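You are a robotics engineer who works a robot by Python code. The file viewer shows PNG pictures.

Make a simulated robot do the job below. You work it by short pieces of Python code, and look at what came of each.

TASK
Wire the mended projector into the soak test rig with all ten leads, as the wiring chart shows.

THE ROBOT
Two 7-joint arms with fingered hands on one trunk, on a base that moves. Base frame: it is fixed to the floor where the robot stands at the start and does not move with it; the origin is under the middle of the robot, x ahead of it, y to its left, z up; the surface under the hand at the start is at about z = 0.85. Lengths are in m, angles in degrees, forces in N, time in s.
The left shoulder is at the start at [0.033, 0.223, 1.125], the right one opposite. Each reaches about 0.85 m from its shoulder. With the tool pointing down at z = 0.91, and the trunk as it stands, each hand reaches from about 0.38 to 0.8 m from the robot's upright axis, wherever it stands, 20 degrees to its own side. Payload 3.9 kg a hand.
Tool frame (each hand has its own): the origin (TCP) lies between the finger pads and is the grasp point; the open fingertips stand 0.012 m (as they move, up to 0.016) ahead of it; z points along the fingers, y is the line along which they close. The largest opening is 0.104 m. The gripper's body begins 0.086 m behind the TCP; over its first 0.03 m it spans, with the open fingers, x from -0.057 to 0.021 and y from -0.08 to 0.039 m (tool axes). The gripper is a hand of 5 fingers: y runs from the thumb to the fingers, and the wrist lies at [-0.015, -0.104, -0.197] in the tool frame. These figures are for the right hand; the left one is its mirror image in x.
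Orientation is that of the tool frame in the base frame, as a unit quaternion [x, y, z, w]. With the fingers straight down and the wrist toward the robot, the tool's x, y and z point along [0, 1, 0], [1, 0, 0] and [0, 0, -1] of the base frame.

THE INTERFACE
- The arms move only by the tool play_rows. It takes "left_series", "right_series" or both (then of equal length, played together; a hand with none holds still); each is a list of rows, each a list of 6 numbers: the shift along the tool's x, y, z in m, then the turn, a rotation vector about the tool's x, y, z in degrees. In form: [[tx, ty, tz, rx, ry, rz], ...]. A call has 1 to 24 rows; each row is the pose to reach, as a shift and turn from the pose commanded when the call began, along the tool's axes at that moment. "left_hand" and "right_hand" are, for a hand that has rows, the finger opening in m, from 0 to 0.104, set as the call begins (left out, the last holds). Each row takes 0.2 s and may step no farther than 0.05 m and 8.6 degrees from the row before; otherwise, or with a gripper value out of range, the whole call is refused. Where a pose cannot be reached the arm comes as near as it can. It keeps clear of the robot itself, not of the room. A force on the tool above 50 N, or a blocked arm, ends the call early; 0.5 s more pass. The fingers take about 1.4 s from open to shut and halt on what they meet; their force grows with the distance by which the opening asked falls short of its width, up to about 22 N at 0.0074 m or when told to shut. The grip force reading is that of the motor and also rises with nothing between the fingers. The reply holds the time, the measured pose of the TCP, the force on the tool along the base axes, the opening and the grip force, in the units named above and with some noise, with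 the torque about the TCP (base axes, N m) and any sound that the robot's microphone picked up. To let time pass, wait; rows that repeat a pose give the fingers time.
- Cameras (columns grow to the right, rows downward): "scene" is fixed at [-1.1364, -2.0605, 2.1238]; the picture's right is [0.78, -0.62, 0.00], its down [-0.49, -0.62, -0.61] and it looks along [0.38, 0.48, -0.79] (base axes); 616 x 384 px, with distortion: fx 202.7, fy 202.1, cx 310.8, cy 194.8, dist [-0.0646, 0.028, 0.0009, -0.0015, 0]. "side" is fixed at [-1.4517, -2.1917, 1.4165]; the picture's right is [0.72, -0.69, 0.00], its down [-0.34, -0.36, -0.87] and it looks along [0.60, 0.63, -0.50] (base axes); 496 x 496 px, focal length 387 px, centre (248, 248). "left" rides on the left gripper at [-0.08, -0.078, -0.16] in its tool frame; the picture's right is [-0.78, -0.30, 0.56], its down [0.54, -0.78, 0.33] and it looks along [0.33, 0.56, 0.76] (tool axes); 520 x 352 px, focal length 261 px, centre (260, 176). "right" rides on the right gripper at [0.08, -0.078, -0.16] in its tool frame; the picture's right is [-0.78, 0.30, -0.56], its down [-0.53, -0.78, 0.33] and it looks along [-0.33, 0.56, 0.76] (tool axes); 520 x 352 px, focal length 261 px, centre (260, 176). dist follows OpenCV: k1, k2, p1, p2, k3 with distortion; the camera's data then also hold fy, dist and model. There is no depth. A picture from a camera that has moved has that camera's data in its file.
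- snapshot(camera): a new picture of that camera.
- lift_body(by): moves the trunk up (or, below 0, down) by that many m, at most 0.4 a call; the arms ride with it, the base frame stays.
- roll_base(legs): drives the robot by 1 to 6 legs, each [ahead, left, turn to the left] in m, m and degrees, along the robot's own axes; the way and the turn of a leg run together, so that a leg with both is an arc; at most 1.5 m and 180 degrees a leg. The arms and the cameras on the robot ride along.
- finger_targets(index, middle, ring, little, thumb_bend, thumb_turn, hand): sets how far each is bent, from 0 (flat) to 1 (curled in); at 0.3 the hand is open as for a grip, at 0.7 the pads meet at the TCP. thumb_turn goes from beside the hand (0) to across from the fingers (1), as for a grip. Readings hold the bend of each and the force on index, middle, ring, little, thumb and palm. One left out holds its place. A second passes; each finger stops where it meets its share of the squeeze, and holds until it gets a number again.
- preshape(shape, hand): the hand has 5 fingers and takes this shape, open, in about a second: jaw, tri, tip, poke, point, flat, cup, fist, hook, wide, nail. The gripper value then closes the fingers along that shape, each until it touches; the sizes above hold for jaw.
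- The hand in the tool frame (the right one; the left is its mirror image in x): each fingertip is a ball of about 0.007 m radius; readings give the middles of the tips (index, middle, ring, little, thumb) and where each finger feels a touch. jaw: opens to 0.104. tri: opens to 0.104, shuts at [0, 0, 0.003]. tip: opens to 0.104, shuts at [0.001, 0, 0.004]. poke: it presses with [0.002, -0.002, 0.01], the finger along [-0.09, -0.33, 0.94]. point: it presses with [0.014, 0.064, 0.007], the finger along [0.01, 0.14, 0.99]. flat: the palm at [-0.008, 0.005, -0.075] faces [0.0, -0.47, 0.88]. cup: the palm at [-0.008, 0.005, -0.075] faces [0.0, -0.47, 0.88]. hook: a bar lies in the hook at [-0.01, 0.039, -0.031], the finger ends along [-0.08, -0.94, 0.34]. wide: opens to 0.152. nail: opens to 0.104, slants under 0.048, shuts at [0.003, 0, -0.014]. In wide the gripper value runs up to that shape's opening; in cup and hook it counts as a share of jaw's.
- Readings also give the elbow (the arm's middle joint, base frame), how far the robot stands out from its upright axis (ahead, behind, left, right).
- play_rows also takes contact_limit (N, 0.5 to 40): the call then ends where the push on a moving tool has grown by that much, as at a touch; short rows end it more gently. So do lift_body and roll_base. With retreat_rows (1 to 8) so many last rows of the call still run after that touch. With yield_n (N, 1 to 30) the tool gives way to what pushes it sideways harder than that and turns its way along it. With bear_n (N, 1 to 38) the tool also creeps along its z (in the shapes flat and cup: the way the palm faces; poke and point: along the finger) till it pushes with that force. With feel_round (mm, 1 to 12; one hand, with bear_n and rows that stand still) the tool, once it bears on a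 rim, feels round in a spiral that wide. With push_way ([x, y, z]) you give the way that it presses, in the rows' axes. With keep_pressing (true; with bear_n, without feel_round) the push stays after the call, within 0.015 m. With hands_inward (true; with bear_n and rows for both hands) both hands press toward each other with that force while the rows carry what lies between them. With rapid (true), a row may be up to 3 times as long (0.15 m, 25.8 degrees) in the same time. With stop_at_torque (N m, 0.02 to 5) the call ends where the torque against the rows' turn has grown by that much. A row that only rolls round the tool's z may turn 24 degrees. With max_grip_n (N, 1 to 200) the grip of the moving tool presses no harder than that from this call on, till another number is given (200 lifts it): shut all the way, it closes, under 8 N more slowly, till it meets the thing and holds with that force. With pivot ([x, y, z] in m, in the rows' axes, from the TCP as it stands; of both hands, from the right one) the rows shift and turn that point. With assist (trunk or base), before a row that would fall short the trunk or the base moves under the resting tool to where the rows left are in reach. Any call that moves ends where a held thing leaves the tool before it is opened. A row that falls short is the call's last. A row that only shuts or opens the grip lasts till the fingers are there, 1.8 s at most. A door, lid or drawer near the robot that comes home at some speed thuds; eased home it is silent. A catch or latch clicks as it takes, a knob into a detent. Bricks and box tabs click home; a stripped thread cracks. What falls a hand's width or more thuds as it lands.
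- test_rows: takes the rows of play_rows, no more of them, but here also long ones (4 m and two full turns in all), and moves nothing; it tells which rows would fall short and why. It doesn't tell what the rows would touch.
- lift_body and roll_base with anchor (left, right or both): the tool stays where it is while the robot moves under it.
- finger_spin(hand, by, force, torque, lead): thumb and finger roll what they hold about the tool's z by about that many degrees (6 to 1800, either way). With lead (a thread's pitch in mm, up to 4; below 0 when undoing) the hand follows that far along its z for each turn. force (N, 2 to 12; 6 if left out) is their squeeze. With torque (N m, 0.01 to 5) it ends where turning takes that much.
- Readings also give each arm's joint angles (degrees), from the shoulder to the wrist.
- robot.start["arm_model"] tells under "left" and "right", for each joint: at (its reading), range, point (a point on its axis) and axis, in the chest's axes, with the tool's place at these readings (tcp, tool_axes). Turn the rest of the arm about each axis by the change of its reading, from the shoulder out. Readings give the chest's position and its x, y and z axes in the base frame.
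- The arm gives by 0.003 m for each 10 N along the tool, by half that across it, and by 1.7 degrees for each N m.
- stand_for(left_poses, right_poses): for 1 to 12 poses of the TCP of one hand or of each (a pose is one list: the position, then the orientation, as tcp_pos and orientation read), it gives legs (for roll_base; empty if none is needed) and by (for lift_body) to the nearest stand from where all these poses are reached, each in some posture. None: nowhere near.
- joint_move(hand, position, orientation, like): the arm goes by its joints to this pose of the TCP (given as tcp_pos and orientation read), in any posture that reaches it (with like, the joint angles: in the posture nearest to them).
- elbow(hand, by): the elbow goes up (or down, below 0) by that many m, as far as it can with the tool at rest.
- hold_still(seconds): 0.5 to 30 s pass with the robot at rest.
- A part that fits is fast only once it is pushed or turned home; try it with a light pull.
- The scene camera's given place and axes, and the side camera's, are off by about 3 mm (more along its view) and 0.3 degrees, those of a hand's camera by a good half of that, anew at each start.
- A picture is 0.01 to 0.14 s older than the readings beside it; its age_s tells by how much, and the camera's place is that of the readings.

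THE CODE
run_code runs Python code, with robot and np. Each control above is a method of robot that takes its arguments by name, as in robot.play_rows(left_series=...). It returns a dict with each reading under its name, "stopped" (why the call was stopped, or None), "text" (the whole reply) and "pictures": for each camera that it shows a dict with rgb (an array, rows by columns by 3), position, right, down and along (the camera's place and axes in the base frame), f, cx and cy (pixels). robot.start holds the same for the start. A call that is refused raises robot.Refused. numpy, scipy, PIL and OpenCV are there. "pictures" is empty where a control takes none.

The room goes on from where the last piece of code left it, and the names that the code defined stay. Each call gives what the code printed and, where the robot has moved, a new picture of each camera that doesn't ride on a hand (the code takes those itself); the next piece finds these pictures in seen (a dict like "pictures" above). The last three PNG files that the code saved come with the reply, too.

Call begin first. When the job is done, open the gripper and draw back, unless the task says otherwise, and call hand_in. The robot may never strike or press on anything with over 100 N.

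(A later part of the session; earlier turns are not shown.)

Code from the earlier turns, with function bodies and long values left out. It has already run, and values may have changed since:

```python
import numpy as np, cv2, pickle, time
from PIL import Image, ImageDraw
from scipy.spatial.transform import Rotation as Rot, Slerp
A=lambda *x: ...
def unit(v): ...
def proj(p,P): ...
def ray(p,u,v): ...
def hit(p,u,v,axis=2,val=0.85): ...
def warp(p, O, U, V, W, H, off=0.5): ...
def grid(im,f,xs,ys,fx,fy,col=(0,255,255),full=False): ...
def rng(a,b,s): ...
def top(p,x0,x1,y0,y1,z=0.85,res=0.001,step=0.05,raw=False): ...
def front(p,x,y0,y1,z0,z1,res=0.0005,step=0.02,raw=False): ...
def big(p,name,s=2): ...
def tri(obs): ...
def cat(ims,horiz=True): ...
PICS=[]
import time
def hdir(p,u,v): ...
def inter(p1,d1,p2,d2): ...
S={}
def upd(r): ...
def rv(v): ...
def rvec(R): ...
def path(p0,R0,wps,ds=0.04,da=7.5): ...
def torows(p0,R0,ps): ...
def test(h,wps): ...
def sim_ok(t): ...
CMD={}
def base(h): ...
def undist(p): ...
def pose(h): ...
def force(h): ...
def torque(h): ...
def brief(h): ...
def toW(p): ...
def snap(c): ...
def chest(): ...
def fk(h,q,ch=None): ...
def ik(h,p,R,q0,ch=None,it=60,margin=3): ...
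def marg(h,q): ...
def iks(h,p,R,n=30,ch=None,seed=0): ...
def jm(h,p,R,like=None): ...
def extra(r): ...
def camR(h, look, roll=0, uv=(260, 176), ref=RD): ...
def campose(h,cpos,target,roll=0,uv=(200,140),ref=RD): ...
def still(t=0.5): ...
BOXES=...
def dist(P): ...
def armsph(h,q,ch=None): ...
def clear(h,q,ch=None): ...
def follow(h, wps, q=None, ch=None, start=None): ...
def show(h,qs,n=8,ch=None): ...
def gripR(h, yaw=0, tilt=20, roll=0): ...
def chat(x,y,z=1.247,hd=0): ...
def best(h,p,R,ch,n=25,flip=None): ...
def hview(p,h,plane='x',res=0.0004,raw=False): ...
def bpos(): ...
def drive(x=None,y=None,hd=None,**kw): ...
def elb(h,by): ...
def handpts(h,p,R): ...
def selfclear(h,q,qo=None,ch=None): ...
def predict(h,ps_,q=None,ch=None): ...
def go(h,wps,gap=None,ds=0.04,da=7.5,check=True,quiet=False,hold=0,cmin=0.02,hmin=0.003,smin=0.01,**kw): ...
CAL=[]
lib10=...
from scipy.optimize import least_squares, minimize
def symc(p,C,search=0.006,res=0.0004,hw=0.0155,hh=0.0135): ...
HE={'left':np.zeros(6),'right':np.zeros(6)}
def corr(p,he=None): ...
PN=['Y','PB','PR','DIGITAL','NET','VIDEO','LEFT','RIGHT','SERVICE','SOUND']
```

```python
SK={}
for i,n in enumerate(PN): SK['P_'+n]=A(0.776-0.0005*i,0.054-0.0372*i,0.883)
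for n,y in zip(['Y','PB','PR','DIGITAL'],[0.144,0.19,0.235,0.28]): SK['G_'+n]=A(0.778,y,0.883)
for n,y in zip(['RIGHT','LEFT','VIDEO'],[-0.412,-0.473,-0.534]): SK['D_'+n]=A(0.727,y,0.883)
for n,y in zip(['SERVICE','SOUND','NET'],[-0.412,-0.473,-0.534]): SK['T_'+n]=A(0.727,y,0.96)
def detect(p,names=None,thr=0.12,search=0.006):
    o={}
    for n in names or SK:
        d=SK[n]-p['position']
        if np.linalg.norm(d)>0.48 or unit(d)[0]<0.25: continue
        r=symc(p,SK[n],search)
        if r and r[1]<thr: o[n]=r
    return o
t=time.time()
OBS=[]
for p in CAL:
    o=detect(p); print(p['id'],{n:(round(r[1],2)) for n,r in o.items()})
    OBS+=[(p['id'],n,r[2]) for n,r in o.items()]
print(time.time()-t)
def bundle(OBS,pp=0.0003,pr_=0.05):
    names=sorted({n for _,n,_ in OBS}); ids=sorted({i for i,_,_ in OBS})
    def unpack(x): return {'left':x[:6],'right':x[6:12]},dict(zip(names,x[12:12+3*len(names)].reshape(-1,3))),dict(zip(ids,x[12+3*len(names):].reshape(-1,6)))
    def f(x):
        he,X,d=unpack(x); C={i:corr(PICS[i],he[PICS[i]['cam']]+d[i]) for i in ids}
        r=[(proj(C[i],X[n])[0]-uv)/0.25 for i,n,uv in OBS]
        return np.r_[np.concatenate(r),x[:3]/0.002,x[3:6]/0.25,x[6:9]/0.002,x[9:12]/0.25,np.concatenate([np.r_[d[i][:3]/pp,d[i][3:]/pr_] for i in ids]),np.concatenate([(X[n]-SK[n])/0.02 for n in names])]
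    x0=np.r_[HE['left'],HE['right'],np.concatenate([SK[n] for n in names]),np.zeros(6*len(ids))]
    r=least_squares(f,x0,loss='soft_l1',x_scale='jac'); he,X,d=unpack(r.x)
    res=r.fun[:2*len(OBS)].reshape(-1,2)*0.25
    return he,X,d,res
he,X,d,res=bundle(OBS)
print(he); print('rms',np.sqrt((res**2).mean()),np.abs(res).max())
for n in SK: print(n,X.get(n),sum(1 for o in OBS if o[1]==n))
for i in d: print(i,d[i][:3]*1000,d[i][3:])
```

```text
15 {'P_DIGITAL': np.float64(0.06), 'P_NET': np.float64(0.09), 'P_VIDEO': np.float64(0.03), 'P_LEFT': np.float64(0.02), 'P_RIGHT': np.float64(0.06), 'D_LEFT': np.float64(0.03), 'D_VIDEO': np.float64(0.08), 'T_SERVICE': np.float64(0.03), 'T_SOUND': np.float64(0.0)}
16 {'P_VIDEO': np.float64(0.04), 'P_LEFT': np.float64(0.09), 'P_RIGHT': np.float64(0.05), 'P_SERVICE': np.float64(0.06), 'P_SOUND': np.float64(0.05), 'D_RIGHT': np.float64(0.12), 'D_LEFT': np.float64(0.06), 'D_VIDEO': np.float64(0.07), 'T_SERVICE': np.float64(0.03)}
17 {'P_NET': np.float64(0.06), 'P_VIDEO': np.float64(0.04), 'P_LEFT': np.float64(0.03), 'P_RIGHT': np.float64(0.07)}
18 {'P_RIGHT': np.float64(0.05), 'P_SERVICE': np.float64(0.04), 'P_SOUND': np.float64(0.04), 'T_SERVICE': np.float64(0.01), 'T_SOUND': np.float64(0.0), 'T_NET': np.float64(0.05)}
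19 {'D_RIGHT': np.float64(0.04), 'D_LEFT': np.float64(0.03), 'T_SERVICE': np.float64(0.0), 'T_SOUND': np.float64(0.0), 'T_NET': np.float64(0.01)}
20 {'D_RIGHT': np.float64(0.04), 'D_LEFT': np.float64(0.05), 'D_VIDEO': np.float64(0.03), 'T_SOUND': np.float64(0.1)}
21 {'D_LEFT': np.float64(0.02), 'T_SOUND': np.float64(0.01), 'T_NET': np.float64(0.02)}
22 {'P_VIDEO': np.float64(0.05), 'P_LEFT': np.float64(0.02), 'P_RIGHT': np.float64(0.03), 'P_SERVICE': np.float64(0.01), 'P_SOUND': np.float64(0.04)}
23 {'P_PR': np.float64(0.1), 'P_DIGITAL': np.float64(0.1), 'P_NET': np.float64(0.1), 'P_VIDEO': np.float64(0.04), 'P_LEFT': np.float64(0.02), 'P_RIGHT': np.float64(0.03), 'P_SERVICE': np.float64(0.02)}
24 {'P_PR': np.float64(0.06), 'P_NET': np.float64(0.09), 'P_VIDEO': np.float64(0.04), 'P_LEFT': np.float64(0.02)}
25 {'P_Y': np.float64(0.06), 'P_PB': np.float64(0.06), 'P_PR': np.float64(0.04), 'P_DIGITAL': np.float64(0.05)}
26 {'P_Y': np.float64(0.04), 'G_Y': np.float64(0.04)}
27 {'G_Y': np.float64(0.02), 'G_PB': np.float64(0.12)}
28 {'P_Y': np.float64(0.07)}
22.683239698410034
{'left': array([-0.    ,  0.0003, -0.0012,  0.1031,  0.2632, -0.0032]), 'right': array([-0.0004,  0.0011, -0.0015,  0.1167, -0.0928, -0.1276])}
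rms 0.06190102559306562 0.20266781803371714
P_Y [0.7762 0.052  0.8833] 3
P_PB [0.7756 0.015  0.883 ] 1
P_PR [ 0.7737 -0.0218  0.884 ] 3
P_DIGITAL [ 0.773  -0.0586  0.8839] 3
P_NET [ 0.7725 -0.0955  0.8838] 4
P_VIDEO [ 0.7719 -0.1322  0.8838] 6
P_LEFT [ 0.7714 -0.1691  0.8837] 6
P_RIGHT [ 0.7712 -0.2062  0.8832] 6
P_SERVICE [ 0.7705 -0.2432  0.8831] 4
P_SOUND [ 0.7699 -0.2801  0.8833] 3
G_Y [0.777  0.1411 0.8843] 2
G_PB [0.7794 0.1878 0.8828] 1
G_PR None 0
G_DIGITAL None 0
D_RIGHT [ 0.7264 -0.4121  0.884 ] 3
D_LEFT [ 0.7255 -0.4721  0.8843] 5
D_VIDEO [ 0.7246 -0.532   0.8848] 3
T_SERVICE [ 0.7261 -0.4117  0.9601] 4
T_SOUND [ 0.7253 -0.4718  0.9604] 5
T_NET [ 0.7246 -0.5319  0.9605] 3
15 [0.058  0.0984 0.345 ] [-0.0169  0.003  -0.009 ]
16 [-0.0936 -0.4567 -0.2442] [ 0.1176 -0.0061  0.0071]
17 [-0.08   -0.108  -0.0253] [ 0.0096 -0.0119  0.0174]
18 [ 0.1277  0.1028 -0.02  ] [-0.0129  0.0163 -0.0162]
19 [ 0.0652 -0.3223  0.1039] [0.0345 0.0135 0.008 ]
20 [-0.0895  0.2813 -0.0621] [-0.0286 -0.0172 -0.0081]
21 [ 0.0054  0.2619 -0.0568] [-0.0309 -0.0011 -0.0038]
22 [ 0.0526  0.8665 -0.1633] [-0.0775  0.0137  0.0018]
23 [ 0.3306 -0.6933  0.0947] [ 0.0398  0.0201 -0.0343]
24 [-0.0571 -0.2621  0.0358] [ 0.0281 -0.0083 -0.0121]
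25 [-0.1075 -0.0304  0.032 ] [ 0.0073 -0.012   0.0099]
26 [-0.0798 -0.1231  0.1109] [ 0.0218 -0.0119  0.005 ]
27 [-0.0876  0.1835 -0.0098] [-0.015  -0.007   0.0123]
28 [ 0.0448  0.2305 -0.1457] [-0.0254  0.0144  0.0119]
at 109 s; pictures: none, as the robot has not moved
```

```python
HE.update(he)
dR=rv([0,0,0.85]); TH=7.15; WB=rv([0,0,TH])
for p in PICS:
    for k in ['position','right','down','along']: p[k]=dR@p[k]
    for k in ('L','Rr'):
        if k in p: p[k]=(dR@p[k][0],dR@p[k][1])
    p.update(corr(p))
for n in SK: SK[n]=dR@X.get(n,SK[n])
for n in SK: print(n,SK[n])
CMD.clear()
lib11=r'''
def snap(c):
    r=robot.snapshot(camera=c); p=toW(r['pictures'][c])
    p['cam']=c; p['L']=pose('left'); p['Rr']=pose('right'); p['base']=bpos()
    if c in HE: p=corr(p)
    PICS.append(p); p['id']=len(PICS)-1
    return p
def enh(im,g=0.7):
    a=np.asarray(im).astype('f4')/255; a=np.clip(a/np.percentile(a.max(2),99),0,1)**g
    return Image.fromarray((a*255).astype('u1'))
'''
open('lib11.py','w').write(lib11); exec(lib11)
V=[]
for P,R in [(A(0.65,0.22,0.92),gripR('left',-20,20,10)),(A(0.6,0.2,0.92),gripR('left',-50,20,0))]:
    try: go('left',(P,R)); still(); V.append(snap('left'))
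    except RuntimeError as e: print(e)
for p,n in zip(V,'ab'): top(p,0.48,0.8,-0.08,0.37,z=0.853,res=0.0004).save(n+'.png')
```

```text
P_Y [0.7753 0.0636 0.8833]
P_PB [0.7752 0.0265 0.883 ]
P_PR [ 0.774  -0.0103  0.884 ]
P_DIGITAL [ 0.7738 -0.0471  0.8839]
P_NET [ 0.7738 -0.084   0.8838]
P_VIDEO [ 0.7738 -0.1207  0.8838]
P_LEFT [ 0.7738 -0.1577  0.8837]
P_RIGHT [ 0.7742 -0.1947  0.8832]
P_SERVICE [ 0.7741 -0.2318  0.8831]
P_SOUND [ 0.774  -0.2686  0.8833]
G_Y [0.7749 0.1526 0.8843]
G_PB [0.7765 0.1994 0.8828]
G_PR [0.7744 0.2465 0.883 ]
G_DIGITAL [0.7738 0.2915 0.883 ]
D_RIGHT [ 0.7324 -0.4012  0.884 ]
D_LEFT [ 0.7324 -0.4613  0.8843]
D_VIDEO [ 0.7324 -0.5212  0.8848]
T_SERVICE [ 0.7322 -0.4009  0.9601]
T_SOUND [ 0.7322 -0.4609  0.9604]
T_NET [ 0.7324 -0.5211  0.9605]
left tcp [0.6496 0.2216 0.9198] F [ 0.6  0.4 -0.6] gap 0.005 gf 0.0 ff [0.0, 0.1, 0.0, 0.0, 0.1, 0.1] elb [0.27 0.23 1.02] q [21.8, 40.3, -10.4, 98.6, 19.7, -89.7, 86.7] stop: None
NOT MOVED: clearance arm 0.001 hand 0.065 self 0.472 [  3.  52.  -5. 113.  29. -69.  69.]
clearance
at 111 s; pictures: scene, side, a.png
```

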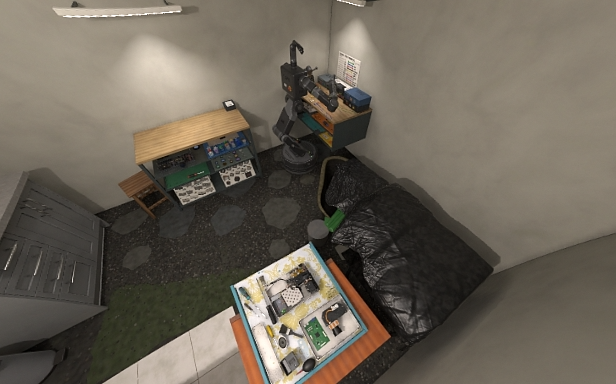

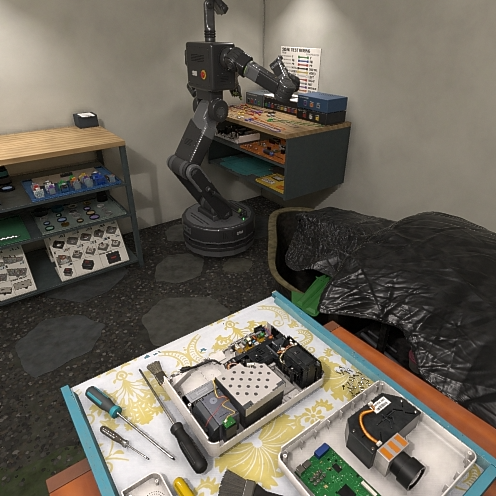

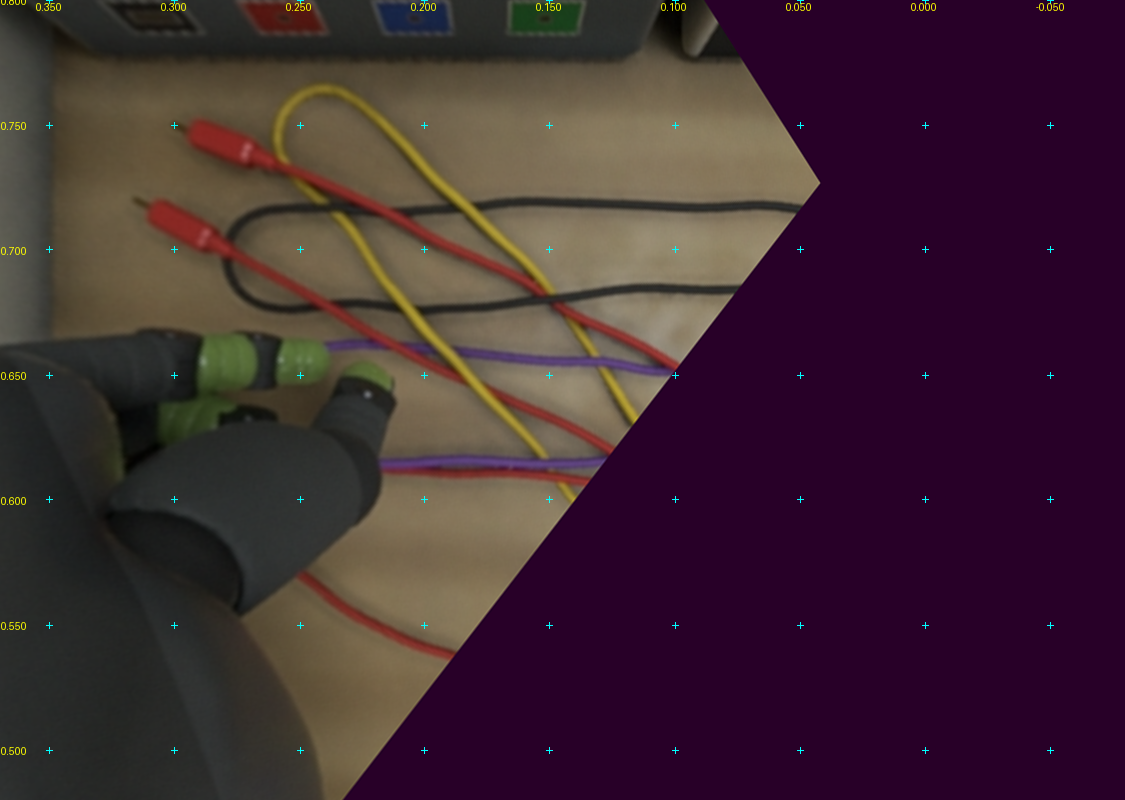

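```python
BOXES[:]=[(0.774,1.0,0.11,0.35,0.85,0.935),(0.774,1.0,-0.305,0.10,0.85,0.935),(0.732,1.0,-0.60,-0.322,0.85,1.005),(0.39,1.0,-0.62,0.35,0.45,0.85),(-2,1.2,0.35,1,0,3),(0.985,2,-3,1,0,3)]
go('left',(A(0.62,0.2,1.08),gripR('left',-15,30,10)))
Rp=gripR('right',90,30)
go('right',[(A(0.56,-0.25,0.98),Rp),(A(0.56,-0.19,0.90),Rp)],gap=0.024); still()
a=snap('right'); big(a,'a.png'); top(a,0.42,0.68,-0.25,0.0,z=0.856,res=0.0003,step=0.02).save('b.png')
```

```text
left tcp [0.6193 0.201  1.0812] F [-0.6  0.3  0.2] gap 0.005 gf 0.1 ff [0.1, 0.0, 0.0, 0.0, 0.1, 0.0] elb [0.29 0.25 1.05] q [30.6, 43.3, -3.4, 118.0, 24.5, -111.7, 95.7] stop: None
right tcp [ 0.5602 -0.1891  0.8994] F [ 0.1 -0.5  0.2] gap 0.0219 gf 0.1 ff [0.0, 0.0, 0.1, 0.0, 0.1, 0.1] elb [ 0.33 -0.57  1.01] q [33.2, 31.6, -61.5, 117.2, 17.0, -64.5, 82.8] stop: None
at 116 s; pictures: scene, side, a.png, b.png
```

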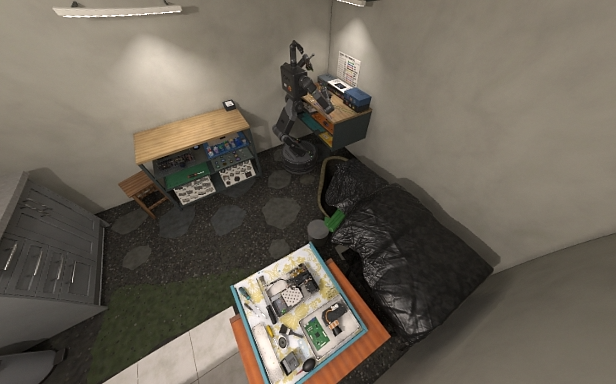

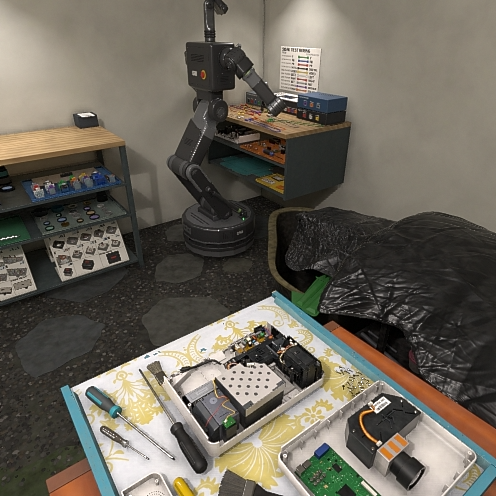

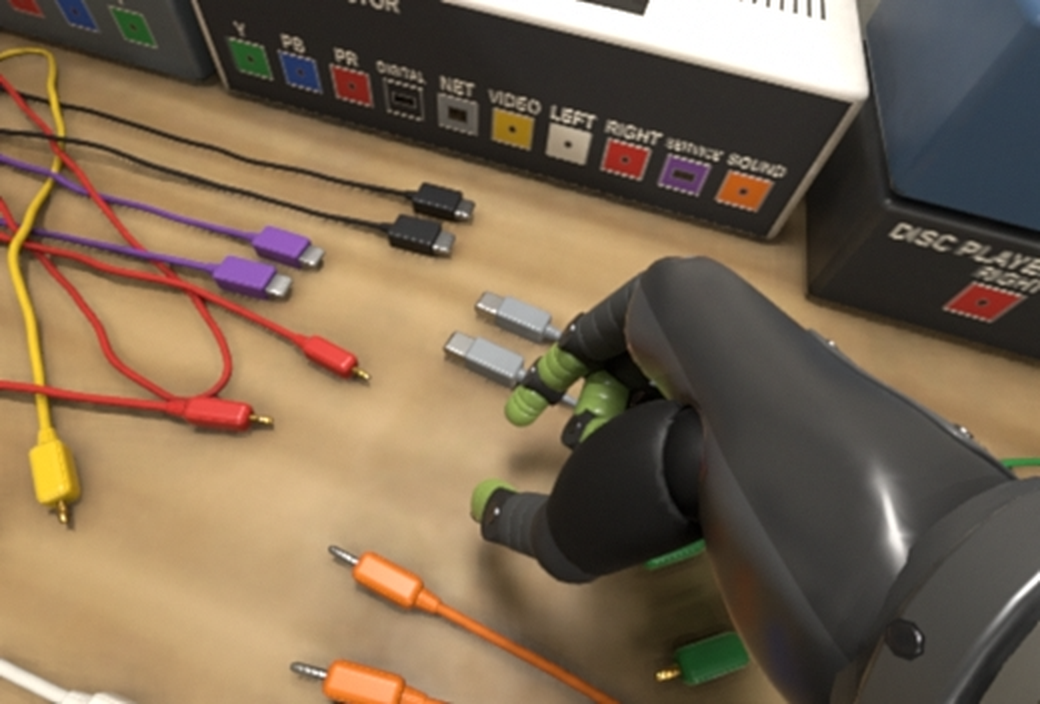

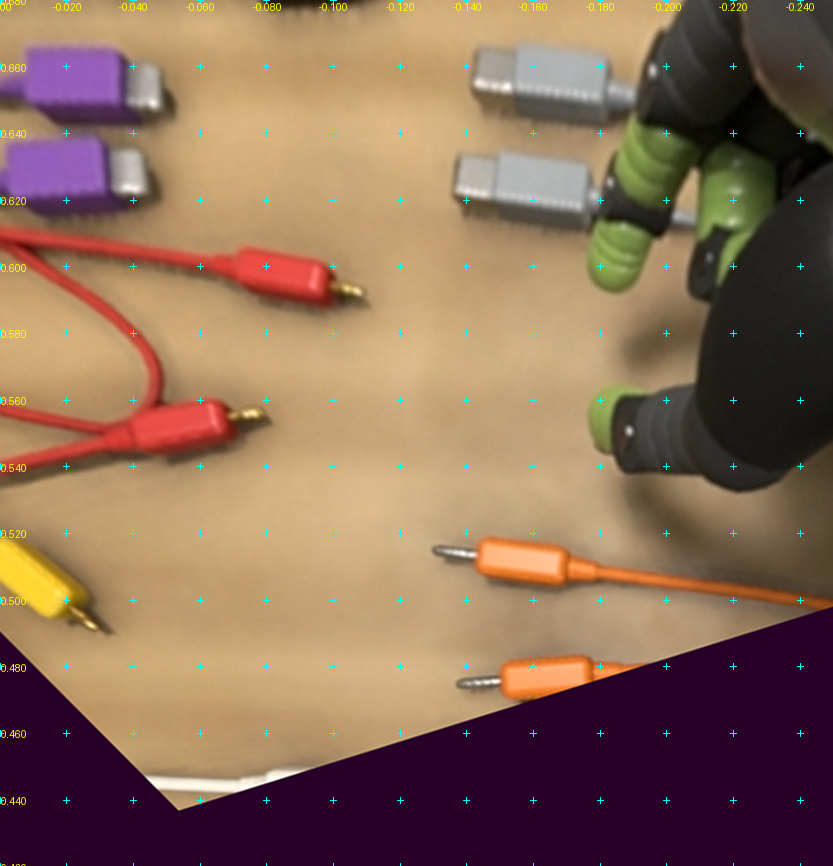

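```python
go('right',(A(0.565,-0.17,0.872),None),gap=0.022); still()
r=go('right',(A(0.565,-0.17,0.852),None),ds=0.001,contact_limit=1.5,check=False)
print(r['text'])
still(1); brief('right'); p,R=pose('right'); print(p+A(S['right_fingertips'])@R.T)
go('right',(A(0.565,-0.17,0.89),Rp))
```

```text
right tcp [ 0.5656 -0.1665  0.8727] F [ 0.7 -0.1  0. ] gap 0.02 gf 0.1 ff [0.0, 0.1, 0.0, 0.0, 0.0, 0.1] elb [ 0.33 -0.56  1.  ] q [31.8, 27.5, -62.9, 111.3, 13.5, -61.6, 82.7] stop: None
  >> stopped in row 13 (right hand): the force on the tool changed by as much as was asked; the commanded pose now lies on the row's line, as far along as the tool got
right tcp [ 0.5683 -0.1682  0.8631] F [ 0.2 -0.5  0.1] gap 0.0235 gf 0.2 ff [0.1, 0.1, 0.1, 0.0, 0.1, 0.0] elb [ 0.33 -0.55  1.  ] q [31.1, 27.3, -63.0, 109.9, 12.7, -60.1, 82.5] stop: stopped in row 13 (right hand): the force on the tool changed by as much as was asked; the commanded pose now lies on the row's line, as far along as the tool got
clock: 119.8
left_tcp_pos: [0.6411, 0.1237, 1.0805]
left_orientation: [0.164, 0.949, -0.13, 0.236]
left_force: [1.0, 0.5, -0.3]
left_torque: [0.0, -0.03, -0.02]
left_finger_gap: 0.005
left_gripper_force: 0.0
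left_shape: tip
left_bend: [0.67, 0.93, 0.95, 0.96, 0.69, 1.0]
left_finger forces: [0.0, 0.1, 0.0, 0.1, 0.0, 0.0]
left_fingertips: [[-0.0013, 0.0099, 0.0039], [0.009, -0.0036, -0.0477], [0.0258, -0.0066, -0.0556], [0.0373, -0.0078, -0.0618], [-0.0005, -0.0105, 0.0027]]
left_joint angles: [30.7, 43.2, -3.4, 117.9, 24.6, -111.7, 95.6]
left_elbow: [0.3219, 0.2138, 1.0518]
right_tcp_pos: [0.5429, -0.2376, 0.8631]
right_orientation: [0.724, 0.639, 0.196, -0.171]
right_force: [0.1, -0.5, 0.1]
right_torque: [0.05, 0.01, -0.01]
right_finger_gap: 0.0235
right_gripper_force: 0.2
right_shape: tip
right_bend: [0.62, 0.93, 0.95, 0.96, 0.61, 1.0]
right_finger forces: [0.1, 0.1, 0.1, 0.0, 0.1, 0.0]
right_fingertips: [[-0.0008, 0.0169, 0.0029], [-0.0092, -0.004, -0.0469], [-0.0254, -0.0069, -0.0558], [-0.0364, -0.0082, -0.0623], [0.0002, -0.019, 0.0024]]
right_joint angles: [31.1, 27.3, -63.0, 109.9, 12.7, -60.1, 82.5]
right_elbow: [0.256, -0.588, 0.9974]
right joints allow a turn about the tool's z of: [120.0, -350.0]
trunk travel left (down, up): [-0.362, 0.029]
robot x, y, heading: [0.1256, -0.2179, -6.1]
stands out: [0.491, 0.325, 0.525, 0.429]
chest position: [0.0977, -0.2128, 1.2485]
chest axes: [[0.9943, -0.1062, -0.0046], [0.1062, 0.9943, -0.0011], [0.0047, 0.0006, 1.0]]
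stopped in row 13 (right hand): the force on the tool changed by as much as was asked; the commanded pose now lies on the row's line, as far along as the tool got
right tcp [ 0.5682 -0.168   0.8631] F [-0.1  0.2  0.3] gap 0.0213 gf 0.1 ff [0.0, 0.0, 0.0, 0.0, 0.1, 0.0] elb [ 0.33 -0.55  1.  ] q [31.1, 27.3, -63.0, 109.9, 12.7, -60.1, 82.5] stop: None
[[ 0.5874 -0.1667  0.8601]
 [ 0.5641 -0.1995  0.899 ]
 [ 0.5612 -0.218   0.8986]
 [ 0.5599 -0.2307  0.8987]
 [ 0.5492 -0.1666  0.8611]]
right tcp [ 0.5645 -0.1712  0.8905] F [-0.4 -0.5  0.3] gap 0.0213 gf 0.1 ff [0.1, 0.0, 0.0, 0.0, 0.0, 0.0] elb [ 0.34 -0.55  1.  ] q [32.5, 28.0, -61.6, 114.0, 14.9, -64.4, 82.2] stop: None
at 121 s; pictures: scene, side
```

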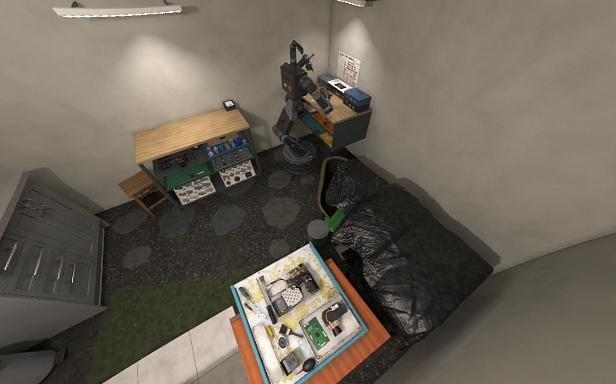

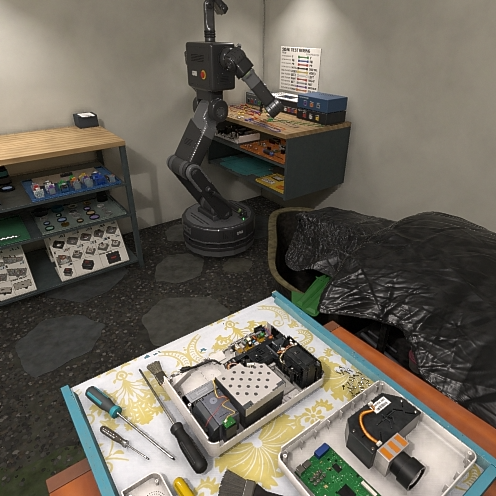

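```python
for n in SK:
    if n[0]=='P': SK[n]=A(0.7738,0.0636-0.0369*PN.index(n[2:]),0.8836)
for i,n in enumerate(['Y','PB','PR','DIGITAL']): SK['G_'+n]=A(0.7738,0.1526+0.0463*i,0.8838)
for i,n in enumerate(['RIGHT','LEFT','VIDEO']): SK['D_'+n]=A(0.7324,-0.4012-0.06*i,0.884)
for i,n in enumerate(['SERVICE','SOUND','NET']): SK['T_'+n]=A(0.7324,-0.4011-0.06*i,0.960)
def camfix(p,o,rot=False):
    def f(x):
        q=dict(p); q['position']=p['position']+x[:3]
        for k in('right','down','along'): q[k]=rv(x[3:])@p[k]
        return np.r_[np.concatenate([(proj(q,SK[n])[0]-r[2])/0.15 for n,r in o.items()]),x[:3]/0.003,x[3:]/(0.2 if rot else 1e-3)]
    r=least_squares(f,np.zeros(6),x_scale=[1e-3]*3+[.1]*3); return r.x,np.sqrt((r.fun[:-6]**2).mean())*0.15
P0=A(0.62,-0.2,0.92); Rv=gripR('right',70,30,-10)
go('right',(P0,Rv))
for d in [(0,0,0),(1,0,0),(2,0,0),(2,1,0),(2,2,0),(2,2,1),(2,2,2),(2,2,0),(2,0,0),(0,0,0),(10,0,0),(0,0,0)]:
    go('right',(P0+A(d)/1000,Rv),quiet=True,check=False); p_a=pose('right')[0]; still(); p=snap('right'); o=detect(p,['P_PR','P_VIDEO','P_LEFT','P_RIGHT','P_Y','P_SOUND'],search=0.003); x,e=camfix(p,o)
    print(d,'read',((p_a-P0)*1000).round(1),((pose('right')[0]-P0)*1000).round(1),'rot',rvec(pose('right')[1]@Rv.T).round(2),'camfix',(x[:3]*1000).round(2),'%.2f'%e,len(o))
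```

```text
right tcp [ 0.6181 -0.2007  0.9202] F [-0.2 -0.6  0.2] gap 0.0213 gf 0.1 ff [0.1, 0.1, 0.0, 0.0, 0.0, 0.1] elb [ 0.34 -0.53  0.99] q [31.0, 23.0, -59.0, 113.7, -6.1, -76.3, 94.3] stop: None
(0, 0, 0) read [-1.8 -0.7  0.1] [-1.9 -0.6  0. ] rot [0.08 0.03 0.31] camfix [-0.5   1.73 -0.19] 0.07 3
(1, 0, 0) read [-0.3 -0.4 -0.9] [-0.2 -0.3 -0.7] rot [0.08 0.03 0.31] camfix [-0.3   1.12 -2.26] 0.09 3
(2, 0, 0) read [ 1.9 -0.5 -1.2] [ 2.  -0.4 -1.1] rot [0.08 0.03 0.31] camfix [-0.44  1.35 -0.93] 0.07 3
(2, 1, 0) read [ 0.6 -0.5 -1.3] [ 0.4 -0.4 -1.3] rot [0.08 0.03 0.31] camfix [ 1.22  0.4  -1.22] 0.03 2
(2, 2, 0) read [ 0.4  1.2 -0.4] [ 0.5  1.1 -0.4] rot [0.08 0.03 0.31] camfix [ 1.48  0.03 -2.98] 0.06 2
(2, 2, 1) read [ 0.5  1.1 -0.4] [ 0.5  1.1 -0.4] rot [0.08 0.03 0.31] camfix [ 1.28  0.07 -2.77] 0.05 2
(2, 2, 2) read [0.9 0.6 0.7] [1.9 1.3 1.3] rot [0.08 0.03 0.31] camfix [ 0.91  0.62 -2.55] 0.04 2
(2, 2, 0) read [-0.1  0.6 -1.1] [-0.2  0.6 -1.3] rot [0.08 0.03 0.31] camfix [-1.05 -0.81 -1.93] 0.07 3
(2, 0, 0) read [ 1.3 -0.1  0.7] [ 1.2 -0.   0.8] rot [0.08 0.03 0.31] camfix [ 0.85  1.74 -3.54] 0.05 2
(0, 0, 0) read [-1.6 -0.9 -1.1] [-1.5 -0.6 -1.2] rot [0.08 0.03 0.31] camfix [-0.61  0.26 -1.63] 0.07 4
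(10, 0, 0) read [ 8.7 -1.8 -0.7] [ 8.4 -1.9 -0.5] rot [0.08 0.03 0.31] camfix [ 0.9  -0.08 -1.05] 0.05 3
(0, 0, 0) read [-1.6 -0.4 -0.3] [-1.4 -0.4 -0.4] rot [0.08 0.03 0.31] camfix [ 0.91  0.28 -2.36] 0.07 4
at 135 s; pictures: scene, side
```

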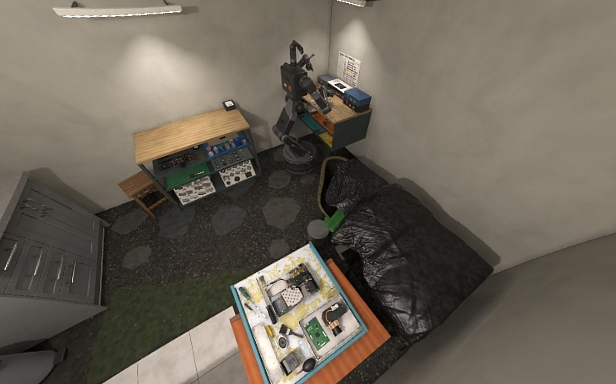

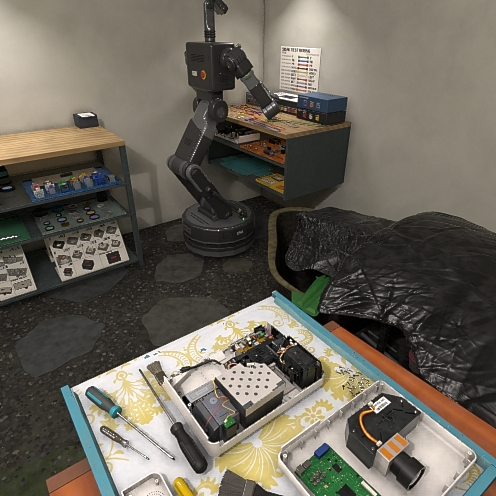

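```python
ds_=[(0,0,0),(1,0,0),(2,0,0),(2,1,0),(2,2,0),(2,2,1),(2,2,2),(2,2,0),(2,0,0),(0,0,0),(10,0,0),(0,0,0)]
PP=PICS[-12:]
ref=PP[0]
g0=cv2.cvtColor(ref['rgb'],cv2.COLOR_RGB2GRAY)
pts3=np.array([SK[n] for n in ['P_PR','P_NET','P_VIDEO','P_LEFT','P_RIGHT']]+[A(0.656,-0.145,0.856),A(0.628,-0.14,0.856),A(0.65,-0.04,0.856),A(0.722,-0.1,0.856),A(0.594,-0.098,0.856)])
uv0=proj(ref,pts3)[0]; print(uv0.round(0).tolist())
for d,p in zip(ds_,PP):
    g=cv2.cvtColor(p['rgb'],cv2.COLOR_RGB2GRAY)
    uv,st,er=cv2.calcOpticalFlowPyrLK(g0,g,(uv0-0.5).astype('f4'),None,winSize=(21,21),maxLevel=2)
    ok=st[:,0]>0
    def f(x):
        q=dict(ref); q['position']=ref['position']+x; return (proj(q,pts3)[0]-uv-0.5)[ok].ravel()
    r=least_squares(f,np.zeros(3),loss='soft_l1',f_scale=0.1,x_scale=1e-3)
    P_,R_=p['Rr']
    print(d,'true',(r.x*1000).round(2),'res %.2f'%np.median(abs(r.fun)),'cam read',((p['position']-ref['position'])*1000).round(1),'cam in tool',(R_.T@(p['position']-P_)*1000).round(1),(R_.T@p['along']).round(4))
```

```text
[[77.0, 121.0], [146.0, 126.0], [178.0, 128.0], [210.0, 131.0], [240.0, 133.0], [188.0, 226.0], [178.0, 253.0], [67.0, 229.0], [154.0, 175.0], [116.0, 293.0]]
(0, 0, 0) true [ 0.  0. -0.] res 0.00 cam read [0. 0. 0.] cam in tool [  79.6  -77.2 -159.3] [-0.3329  0.5578  0.7603]
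(1, 0, 0) true [ 1.52  0.57 -0.91] res 0.05 cam read [-0.1  1.3  1.6] cam in tool [  81.2  -78.8 -161.4] [-0.3323  0.5592  0.7595]
(2, 0, 0) true [ 2.47  0.37 -0.61] res 0.04 cam read [1.6 0.5 0.7] cam in tool [  80.3  -79.1 -161.4] [-0.3326  0.5574  0.7608]
(2, 1, 0) true [ 1.59  1.19 -0.67] res 0.07 cam read [ 0.3  2.6 -0. ] cam in tool [  81.8  -79.6 -160.1] [-0.3328  0.558   0.7602]
(2, 2, 0) true [ 2.23  2.51 -0.52] res 0.03 cam read [-0.2  3.2  1.8] cam in tool [  81.4  -79.7 -161.4] [-0.3299  0.5589  0.7608]
(2, 2, 1) true [ 2.2   2.58 -0.56] res 0.06 cam read [-0.2  3.1  1.7] cam in tool [  81.3  -79.7 -161.3] [-0.3301  0.5589  0.7607]
(2, 2, 2) true [2.33 2.47 1.62] res 0.03 cam read [0.9 3.4 3.6] cam in tool [  81.4  -80.  -161.5] [-0.3316  0.5582  0.7605]
(2, 2, 0) true [ 1.91  1.94 -0.32] res 0.05 cam read [1.7 4.3 1.7] cam in tool [  83.7  -77.8 -160.6] [-0.3324  0.5577  0.7606]
(2, 0, 0) true [ 2.35  0.88 -0.42] res 0.03 cam read [1.3 0.4 2.5] cam in tool [  79.9  -78.6 -161.5] [-0.3315  0.558   0.7607]
(0, 0, 0) true [-0.22  0.6  -1.3 ] res 0.11 cam read [-0.4  1.9  0.7] cam in tool [  81.9  -78.3 -160.4] [-0.3332  0.5574  0.7605]
(10, 0, 0) true [10.36  0.46 -1.06] res 0.10 cam read [ 8.8  1.3 -0.2] cam in tool [  81.6  -79.4 -159. ] [-0.3313  0.5576  0.7612]
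(0, 0, 0) true [-0.4  -0.04 -1.1 ] res 0.07 cam read [-2.1  1.5  1.4] cam in tool [  80.9  -79.8 -161.2] [-0.3334  0.5576  0.7602]
at 135 s; pictures: none, as the robot has not moved
```

```python
CT={}
for h,k in (('left','L'),('right','Rr')):
    T=[];Q=[]
    for p in PICS:
        if p['cam']==h and k in p:
            P_,R_=p[k]; raw=p['raw']; B=np.array([raw['right'],raw['down'],raw['along']]).T
            T.append(R_.T@(raw['position']-P_)); Q.append(R_.T@B)
    CT[h]=(np.mean(T,0),Rot.from_matrix(Q).mean().as_matrix()); print(h,len(T),CT[h][0]*1000,np.std(T,0)*1000,CT[h][1].T, np.std([rvec(q@CT[h][1].T) for q in Q],0))
he2,X2,d2,res=bundle(OBS,pp=0.0009,pr_=0.08); print(he2,HE); print({n:((X2[n]-SK[n])*1000).round(1).tolist() for n in X2})
```

```text
left 14 [ -74.8739  -75.8561 -158.8174] [15.0119  4.7418  0.9271] [[-0.7787 -0.2903  0.5562]
 [ 0.5285 -0.7812  0.3322]
 [ 0.338   0.5526  0.7618]] [0.0726 0.0596 1.5899]
right 27 [  83.5486  -74.1903 -157.4768] [ 9.1957 10.9048  9.0076] [[-0.7773  0.2997 -0.5532]
 [-0.5374 -0.7735  0.336 ]
 [-0.3272  0.5585  0.7623]] [0.0771 1.0535 1.286 ]
{'left': array([ 0.0005,  0.0001, -0.0008,  0.0365,  0.1767,  0.0006]), 'right': array([-0.0006,  0.0008, -0.0008,  0.0516, -0.0829, -0.0836])} {'left': array([-0.    ,  0.0003, -0.0012,  0.1031,  0.2632, -0.0032]), 'right': array([-0.0004,  0.0011, -0.0015,  0.1167, -0.0928, -0.1276])}
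{'D_LEFT': [0.6, -0.2, -0.3], 'D_RIGHT': [0.5, -0.2, -0.5], 'D_VIDEO': [0.6, -0.2, 0.1], 'G_PB': [0.9, -0.7, 0.4], 'G_Y': [0.6, -0.1, 0.8], 'P_DIGITAL': [0.9, 0.1, -0.2], 'P_LEFT': [0.6, 0.1, -0.1], 'P_NET': [0.7, -0.1, -0.1], 'P_PB': [0.5, -0.0, 0.5], 'P_PR': [1.1, 0.0, -0.2], 'P_RIGHT': [0.8, -0.1, -0.5], 'P_SERVICE': [0.7, -0.2, -0.6], 'P_SOUND': [0.6, -0.2, -0.4], 'P_VIDEO': [0.7, 0.1, -0.1], 'P_Y': [1.6, 0.1, -0.4], 'T_NET': [0.5, -0.2, -0.1], 'T_SERVICE': [0.4, -0.0, -0.4], 'T_SOUND': [0.4, -0.1, -0.2]}
at 135 s; pictures: none, as the robot has not moved
```

```python
HE.update(he2)
for n in SK: SK[n]=SK[n]+A(0.0007,-0.0001,-0.0002)
CT={};CT0={}
for h,k in (('left','L'),('right','Rr')):
    T=[];Q=[]
    for p in PICS[15:]:
        if p['cam']==h and k in p:
            P_,R_=p[k]; raw=p['raw']; B=np.array([raw['right'],raw['down'],raw['along']]).T
            if p['id']<=28: P_=dR.T@P_; R_=dR.T@R_; P_=dR@P_; R_=dR@R_
            T.append(R_.T@(raw['position']-P_)); Q.append(R_.T@B)
    T=np.array(T); print(h,len(T),np.round(T*1000,1).tolist())
```

```text
left 8 [[-78.4, -76.6, -158.8], [-77.6, -78.1, -158.8], [-79.6, -78.2, -157.5], [-78.8, -78.7, -158.5], [-77.3, -77.7, -158.9], [-80.2, -78.6, -159.1], [-78.1, -76.6, -157.5], [-79.4, -77.3, -157.3]]
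right 20 [[80.6, -78.1, -159.1], [79.4, -77.4, -157.8], [80.3, -76.9, -159.2], [81.7, -77.9, -159.6], [80.5, -77.1, -160.8], [82.5, -77.3, -159.7], [81.1, -77.2, -160.2], [81.7, -76.4, -160.1], [79.4, -75.4, -158.8], [81.0, -77.0, -160.9], [80.1, -77.3, -160.9], [81.6, -77.9, -159.5], [81.2, -78.0, -160.8], [81.0, -77.9, -160.8], [81.2, -78.3, -161.0], [83.5, -76.0, -160.1], [79.6, -76.8, -160.9], [81.7, -76.5, -159.9], [81.3, -77.6, -158.4], [80.7, -78.0, -160.6]]
at 135 s; pictures: none, as the robot has not moved
```

```python
for h,k in (('left','L'),('right','Rr')):
    T=[];Q=[]
    for p in PICS[15:]:
        if p['cam']==h and k in p:
            P_,R_=p[k]; raw=p['raw']; B=np.array([raw['right'],raw['down'],raw['along']]).T
            T.append(R_.T@(raw['position']-P_)); Q.append(R_.T@B)
    t_=np.mean(T,0); B=Rot.from_matrix(Q).mean().as_matrix(); CT0[h]=(t_,B); CT[h]=(t_+B@HE[h][:3],B@rv(HE[h][3:])); print(h,CT[h][0]*1000)
lib12=r'''
EST={}  # h -> [p,R,var]  estimate of the commanded pose
def base(h):
    p,R=pose(h)
    if h in EST:
        e=EST[h]
        if np.linalg.norm(e[0]-p)<0.006 and np.linalg.norm(rvec(e[1]@R.T))<2: return e[0],e[1]
    EST[h]=[p,R,0.7**2]; return p,R
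def kal(h,p,R,var):
    e=EST[h]; k=e[2]/(e[2]+var); e[0]=e[0]+k*(p-e[0]); e[2]*=(1-k)
    if R is not None: e[1]=rv(0.4*rvec(R@e[1].T))@e[1]
def go(h,wps,gap=None,ds=0.04,da=7.5,check=True,quiet=False,hold=0,cmin=0.02,hmin=0.003,smin=0.01,free=True,**kw):
    if isinstance(wps,tuple): wps=[wps]
    p0,R0=base(h)
    w2=[];Rl=R0;pl_=p0
    for p,R in wps:
        Rl=Rl if R is None else R; pl_=pl_ if p is None else A(p); w2.append((pl_,Rl))
    ps_=path(p0,R0,w2,ds,da); ps_+= [ps_[-1]]*hold
    if check:
        tp=ps_ if len(ps_)<=24 else [ps_[int(round(i))] for i in np.linspace(0,len(ps_)-1,24)]
        q,cm,hm,sm,em=predict(h,tp)
        c0=clear(h,S[h+'_joint angles']); s0=selfclear(h,A(S[h+'_joint angles']))
        if cm<min(cmin,c0-0.002) or hm<hmin or sm<min(smin,s0-0.002):
            print('NOT MOVED: clearance arm %.3f hand %.3f self %.3f'%(cm,hm,sm),q.round(0)); raise RuntimeError('clearance')
        t=robot.test_rows(**{h+'_series':torows(p0,R0,tp)})['text']
        if 'every row is in reach' not in t:
            print('NOT MOVED:',t.split('\n')[0]); raise RuntimeError('unreachable')
    while ps_:
        n=24 if (not check or len(ps_)<=10 or h=='right') else 8
        ch,ps_=ps_[:n],ps_[n:]
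        k={h+'_series':torows(p0,R0,ch)}
        if gap is not None: k[h+'_hand']=float(gap); gap=None
        r=upd(robot.play_rows(**k,**kw))
        extra(r)
        if r['stopped'] or 'bear_n' in kw or 'yield_n' in kw:
            p,R=pose(h); EST[h]=[p,R,0.8**2]; break
        L=np.linalg.norm(ch[-1][0]-p0); an=np.linalg.norm(rvec(ch[-1][1]@R0.T))
        EST[h]=[ch[-1][0].copy(),ch[-1][1].copy(),EST[h][2]+(L*3)**2+(an*0.004)**2+0.002]
        if free and (L>0.002 or an>1): kal(h,*pose(h),0.85**2)
        p0,R0=EST[h][:2]
        if check and ps_:
            cm=predict(h,ps_)[1]
            if cm<min(cmin,c0)-0.012: brief(h); raise RuntimeError('halted: clearance %.3f'%cm)
    if not quiet or r['stopped']: brief(h)
    return r
def snap(c,filt=True):
    r=robot.snapshot(camera=c); p=toW(r['pictures'][c])
    p['cam']=c; p['base']=bpos()
    if c in HE:
        p=corr(p); base(c)
        B=np.array([p['right'],p['down'],p['along']]).T
        Rt=Rot.from_matrix([B@CT[c][1].T,pose(c)[1]]).mean().as_matrix(); Pt=p['position']-Rt@CT[c][0]
        if filt:
            if np.linalg.norm(Pt-EST[c][0])<0.005: kal(c,Pt,None,1.1**2)
            Pt=0.75*EST[c][0]+0.125*(Pt+pose(c)[0])
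        else: Pt=(Pt+pose(c)[0])/2
        p['position']=Pt+Rt@CT[c][0]; p['right'],p['down'],p['along']=(Rt@CT[c][1]).T; p['T']=(Pt,Rt)
    p['L']=pose('left'); p['Rr']=pose('right')
    PICS.append(p); p['id']=len(PICS)-1
    return p
class _C(dict):
    def clear(self): EST.clear()
    def pop(self,h,d=None): EST.pop(h,None)
CMD=_C()
def tips(h):
    p,R=base(h); return p+A(S[h+'_fingertips'])@R.T
'''
open('lib12.py','w').write(lib12); exec(lib12)
go('right',[(A(0.565,-0.17,0.90),Rp)]); go('right',(A(0.565,-0.17,0.868),None),gap=0.022); still()
for i in range(2):
    r=go('right',(A(0.565,-0.17,0.852),None),ds=0.001,contact_limit=3,check=False)
    still(1); brief('right'); print(tips('right')[[0,4]])
    go('right',(A(0.565,-0.17,0.868),Rp))
go('right',(A(0.565,-0.17,0.89),Rp))
```

```text
left [ -79.3149  -78.3615 -158.5546]
right [  81.2712  -78.4899 -159.9657]
right tcp [ 0.5643 -0.1702  0.8999] F [ 0.8  0.6 -0.5] gap 0.0213 gf 0.0 ff [0.0, 0.0, 0.1, 0.0, 0.1, 0.1] elb [ 0.34 -0.55  1.  ] q [33.1, 27.4, -60.8, 114.9, 15.8, -66.4, 81.8] stop: None
right tcp [ 0.5638 -0.1699  0.8683] F [ 0.6  0.9 -0.4] gap 0.0213 gf 0.0 ff [0.0, 0.0, 0.0, 0.0, 0.0, 0.0] elb [ 0.33 -0.55  1.  ] q [31.0, 27.6, -62.5, 111.2, 13.1, -61.3, 82.5] stop: None
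  >> stopped in row 9 (right hand): the force on the tool changed by as much as was asked; the commanded pose now lies on the row's line, as far along as the tool got
right tcp [ 0.5657 -0.1693  0.8633] F [-0.  -0.4  0.8] gap 0.0235 gf 0.0 ff [0.1, 0.0, 0.0, 0.0, 0.2, 0.1] elb [ 0.33 -0.55  0.99] q [30.5, 27.4, -62.5, 110.4, 12.6, -60.5, 82.4] stop: stopped in row 9 (right hand): the force on the tool changed by as much as was asked; the commanded pose now lies on the row's line, as far along as the tool got
right tcp [ 0.5658 -0.1692  0.8634] F [ 0.  -0.4 -0.8] gap 0.0234 gf 0.1 ff [0.0, 0.0, 0.1, 0.1, 0.3, 0.0] elb [ 0.33 -0.55  0.99] q [30.5, 27.4, -62.5, 110.4, 12.6, -60.5, 82.4] stop: None
[[ 0.5836 -0.1679  0.8601]
 [ 0.5467 -0.1678  0.8613]]
right tcp [ 0.5638 -0.1712  0.8668] F [-0.6 -0.4 -1.1] gap 0.0217 gf 0.1 ff [0.0, 0.0, 0.0, 0.0, 0.0, 0.0] elb [ 0.33 -0.55  0.99] q [30.9, 27.7, -62.4, 111.0, 13.5, -60.9, 81.9] stop: None
  >> stopped in row 8 (right hand): the force on the tool changed by as much as was asked; the commanded pose now lies on the row's line, as far along as the tool got
right tcp [ 0.5639 -0.171   0.8617] F [-0.8  0.4 -0.6] gap 0.0238 gf 0.1 ff [0.0, 0.1, 0.1, 0.1, 0.2, 0.1] elb [ 0.33 -0.55  1.  ] q [30.6, 27.6, -62.4, 110.4, 13.2, -60.2, 81.8] stop: stopped in row 8 (right hand): the force on the tool changed by as much as was asked; the commanded pose now lies on the row's line, as far along as the tool got
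right tcp [ 0.5639 -0.1709  0.8617] F [-0.6  0.1  0.6] gap 0.0239 gf 0.1 ff [0.1, 0.1, 0.1, 0.1, 0.1, 0.0] elb [ 0.33 -0.55  0.99] q [30.6, 27.6, -62.4, 110.4, 13.2, -60.2, 81.8] stop: None
[[ 0.5818 -0.1705  0.8592]
 [ 0.5449 -0.1698  0.8597]]
right tcp [ 0.5671 -0.1696  0.8689] F [-0.4 -0.2  0.4] gap 0.0239 gf 0.0 ff [0.0, 0.0, 0.0, 0.0, 0.0, 0.0] elb [ 0.33 -0.55  1.  ] q [31.0, 27.2, -62.1, 110.8, 13.3, -61.6, 82.0] stop: None
right tcp [ 0.5654 -0.1701  0.8915] F [-0.2  0.1  0. ] gap 0.0239 gf 0.1 ff [0.1, 0.0, 0.0, 0.0, 0.0, 0.0] elb [ 0.34 -0.55  1.  ] q [32.6, 27.5, -61.1, 113.8, 15.6, -65.0, 81.3] stop: None
at 145 s; pictures: scene, side
```

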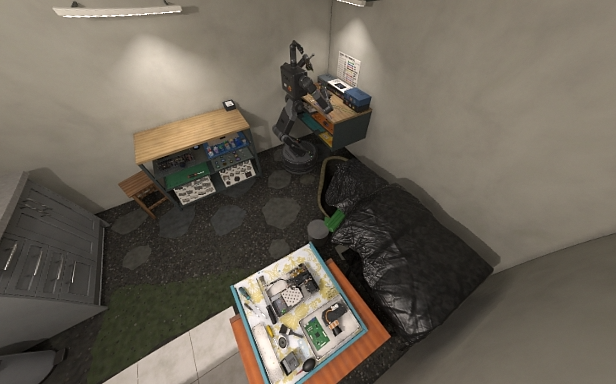

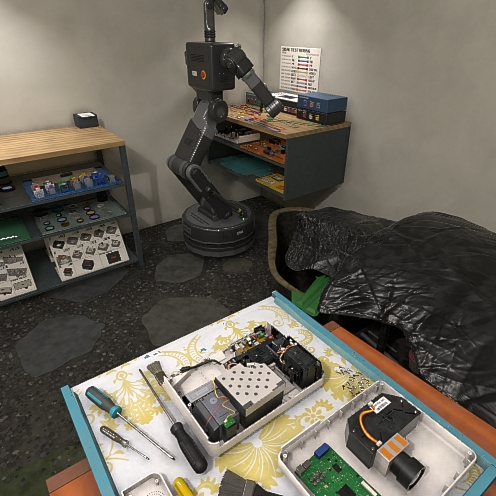

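```python
Rp=gripR('right',83,30)
go('right',(A(0.475,-0.19,0.89),gripR('right',83,30,25))); still(); a=snap('right')
go('right',(A(0.545,-0.19,0.89),gripR('right',83,30,-10))); still(); b=snap('right')
ims=[]
for z in (0.856,0.859):
    ims.append(cat([top(p,0.46,0.53,-0.2,-0.12,z=z,res=0.00015,step=0.01) for p in (a,b)]))
cat(ims,False).save('a.png'); print(a['position'],b['position'])
```

```text
right tcp [ 0.4753 -0.1884  0.8922] F [-0.   0.2 -0.6] gap 0.0239 gf 0.1 ff [0.1, 0.1, 0.0, 0.1, 0.0, 0.1] elb [ 0.32 -0.57  1.  ] q [29.1, 29.5, -56.6, 122.5, 34.0, -82.4, 91.1] stop: None
right tcp [ 0.5449 -0.1919  0.8904] F [-0.   0.3  0.2] gap 0.0239 gf 0.1 ff [0.0, 0.1, 0.0, 0.0, 0.1, 0.1] elb [ 0.3  -0.57  0.99] q [24.9, 30.1, -64.1, 121.0, -6.6, -66.9, 91.4] stop: None
[ 0.4785 -0.1998  1.0865] [ 0.4372 -0.1872  1.0535]
at 149 s; pictures: scene, side, a.png
```

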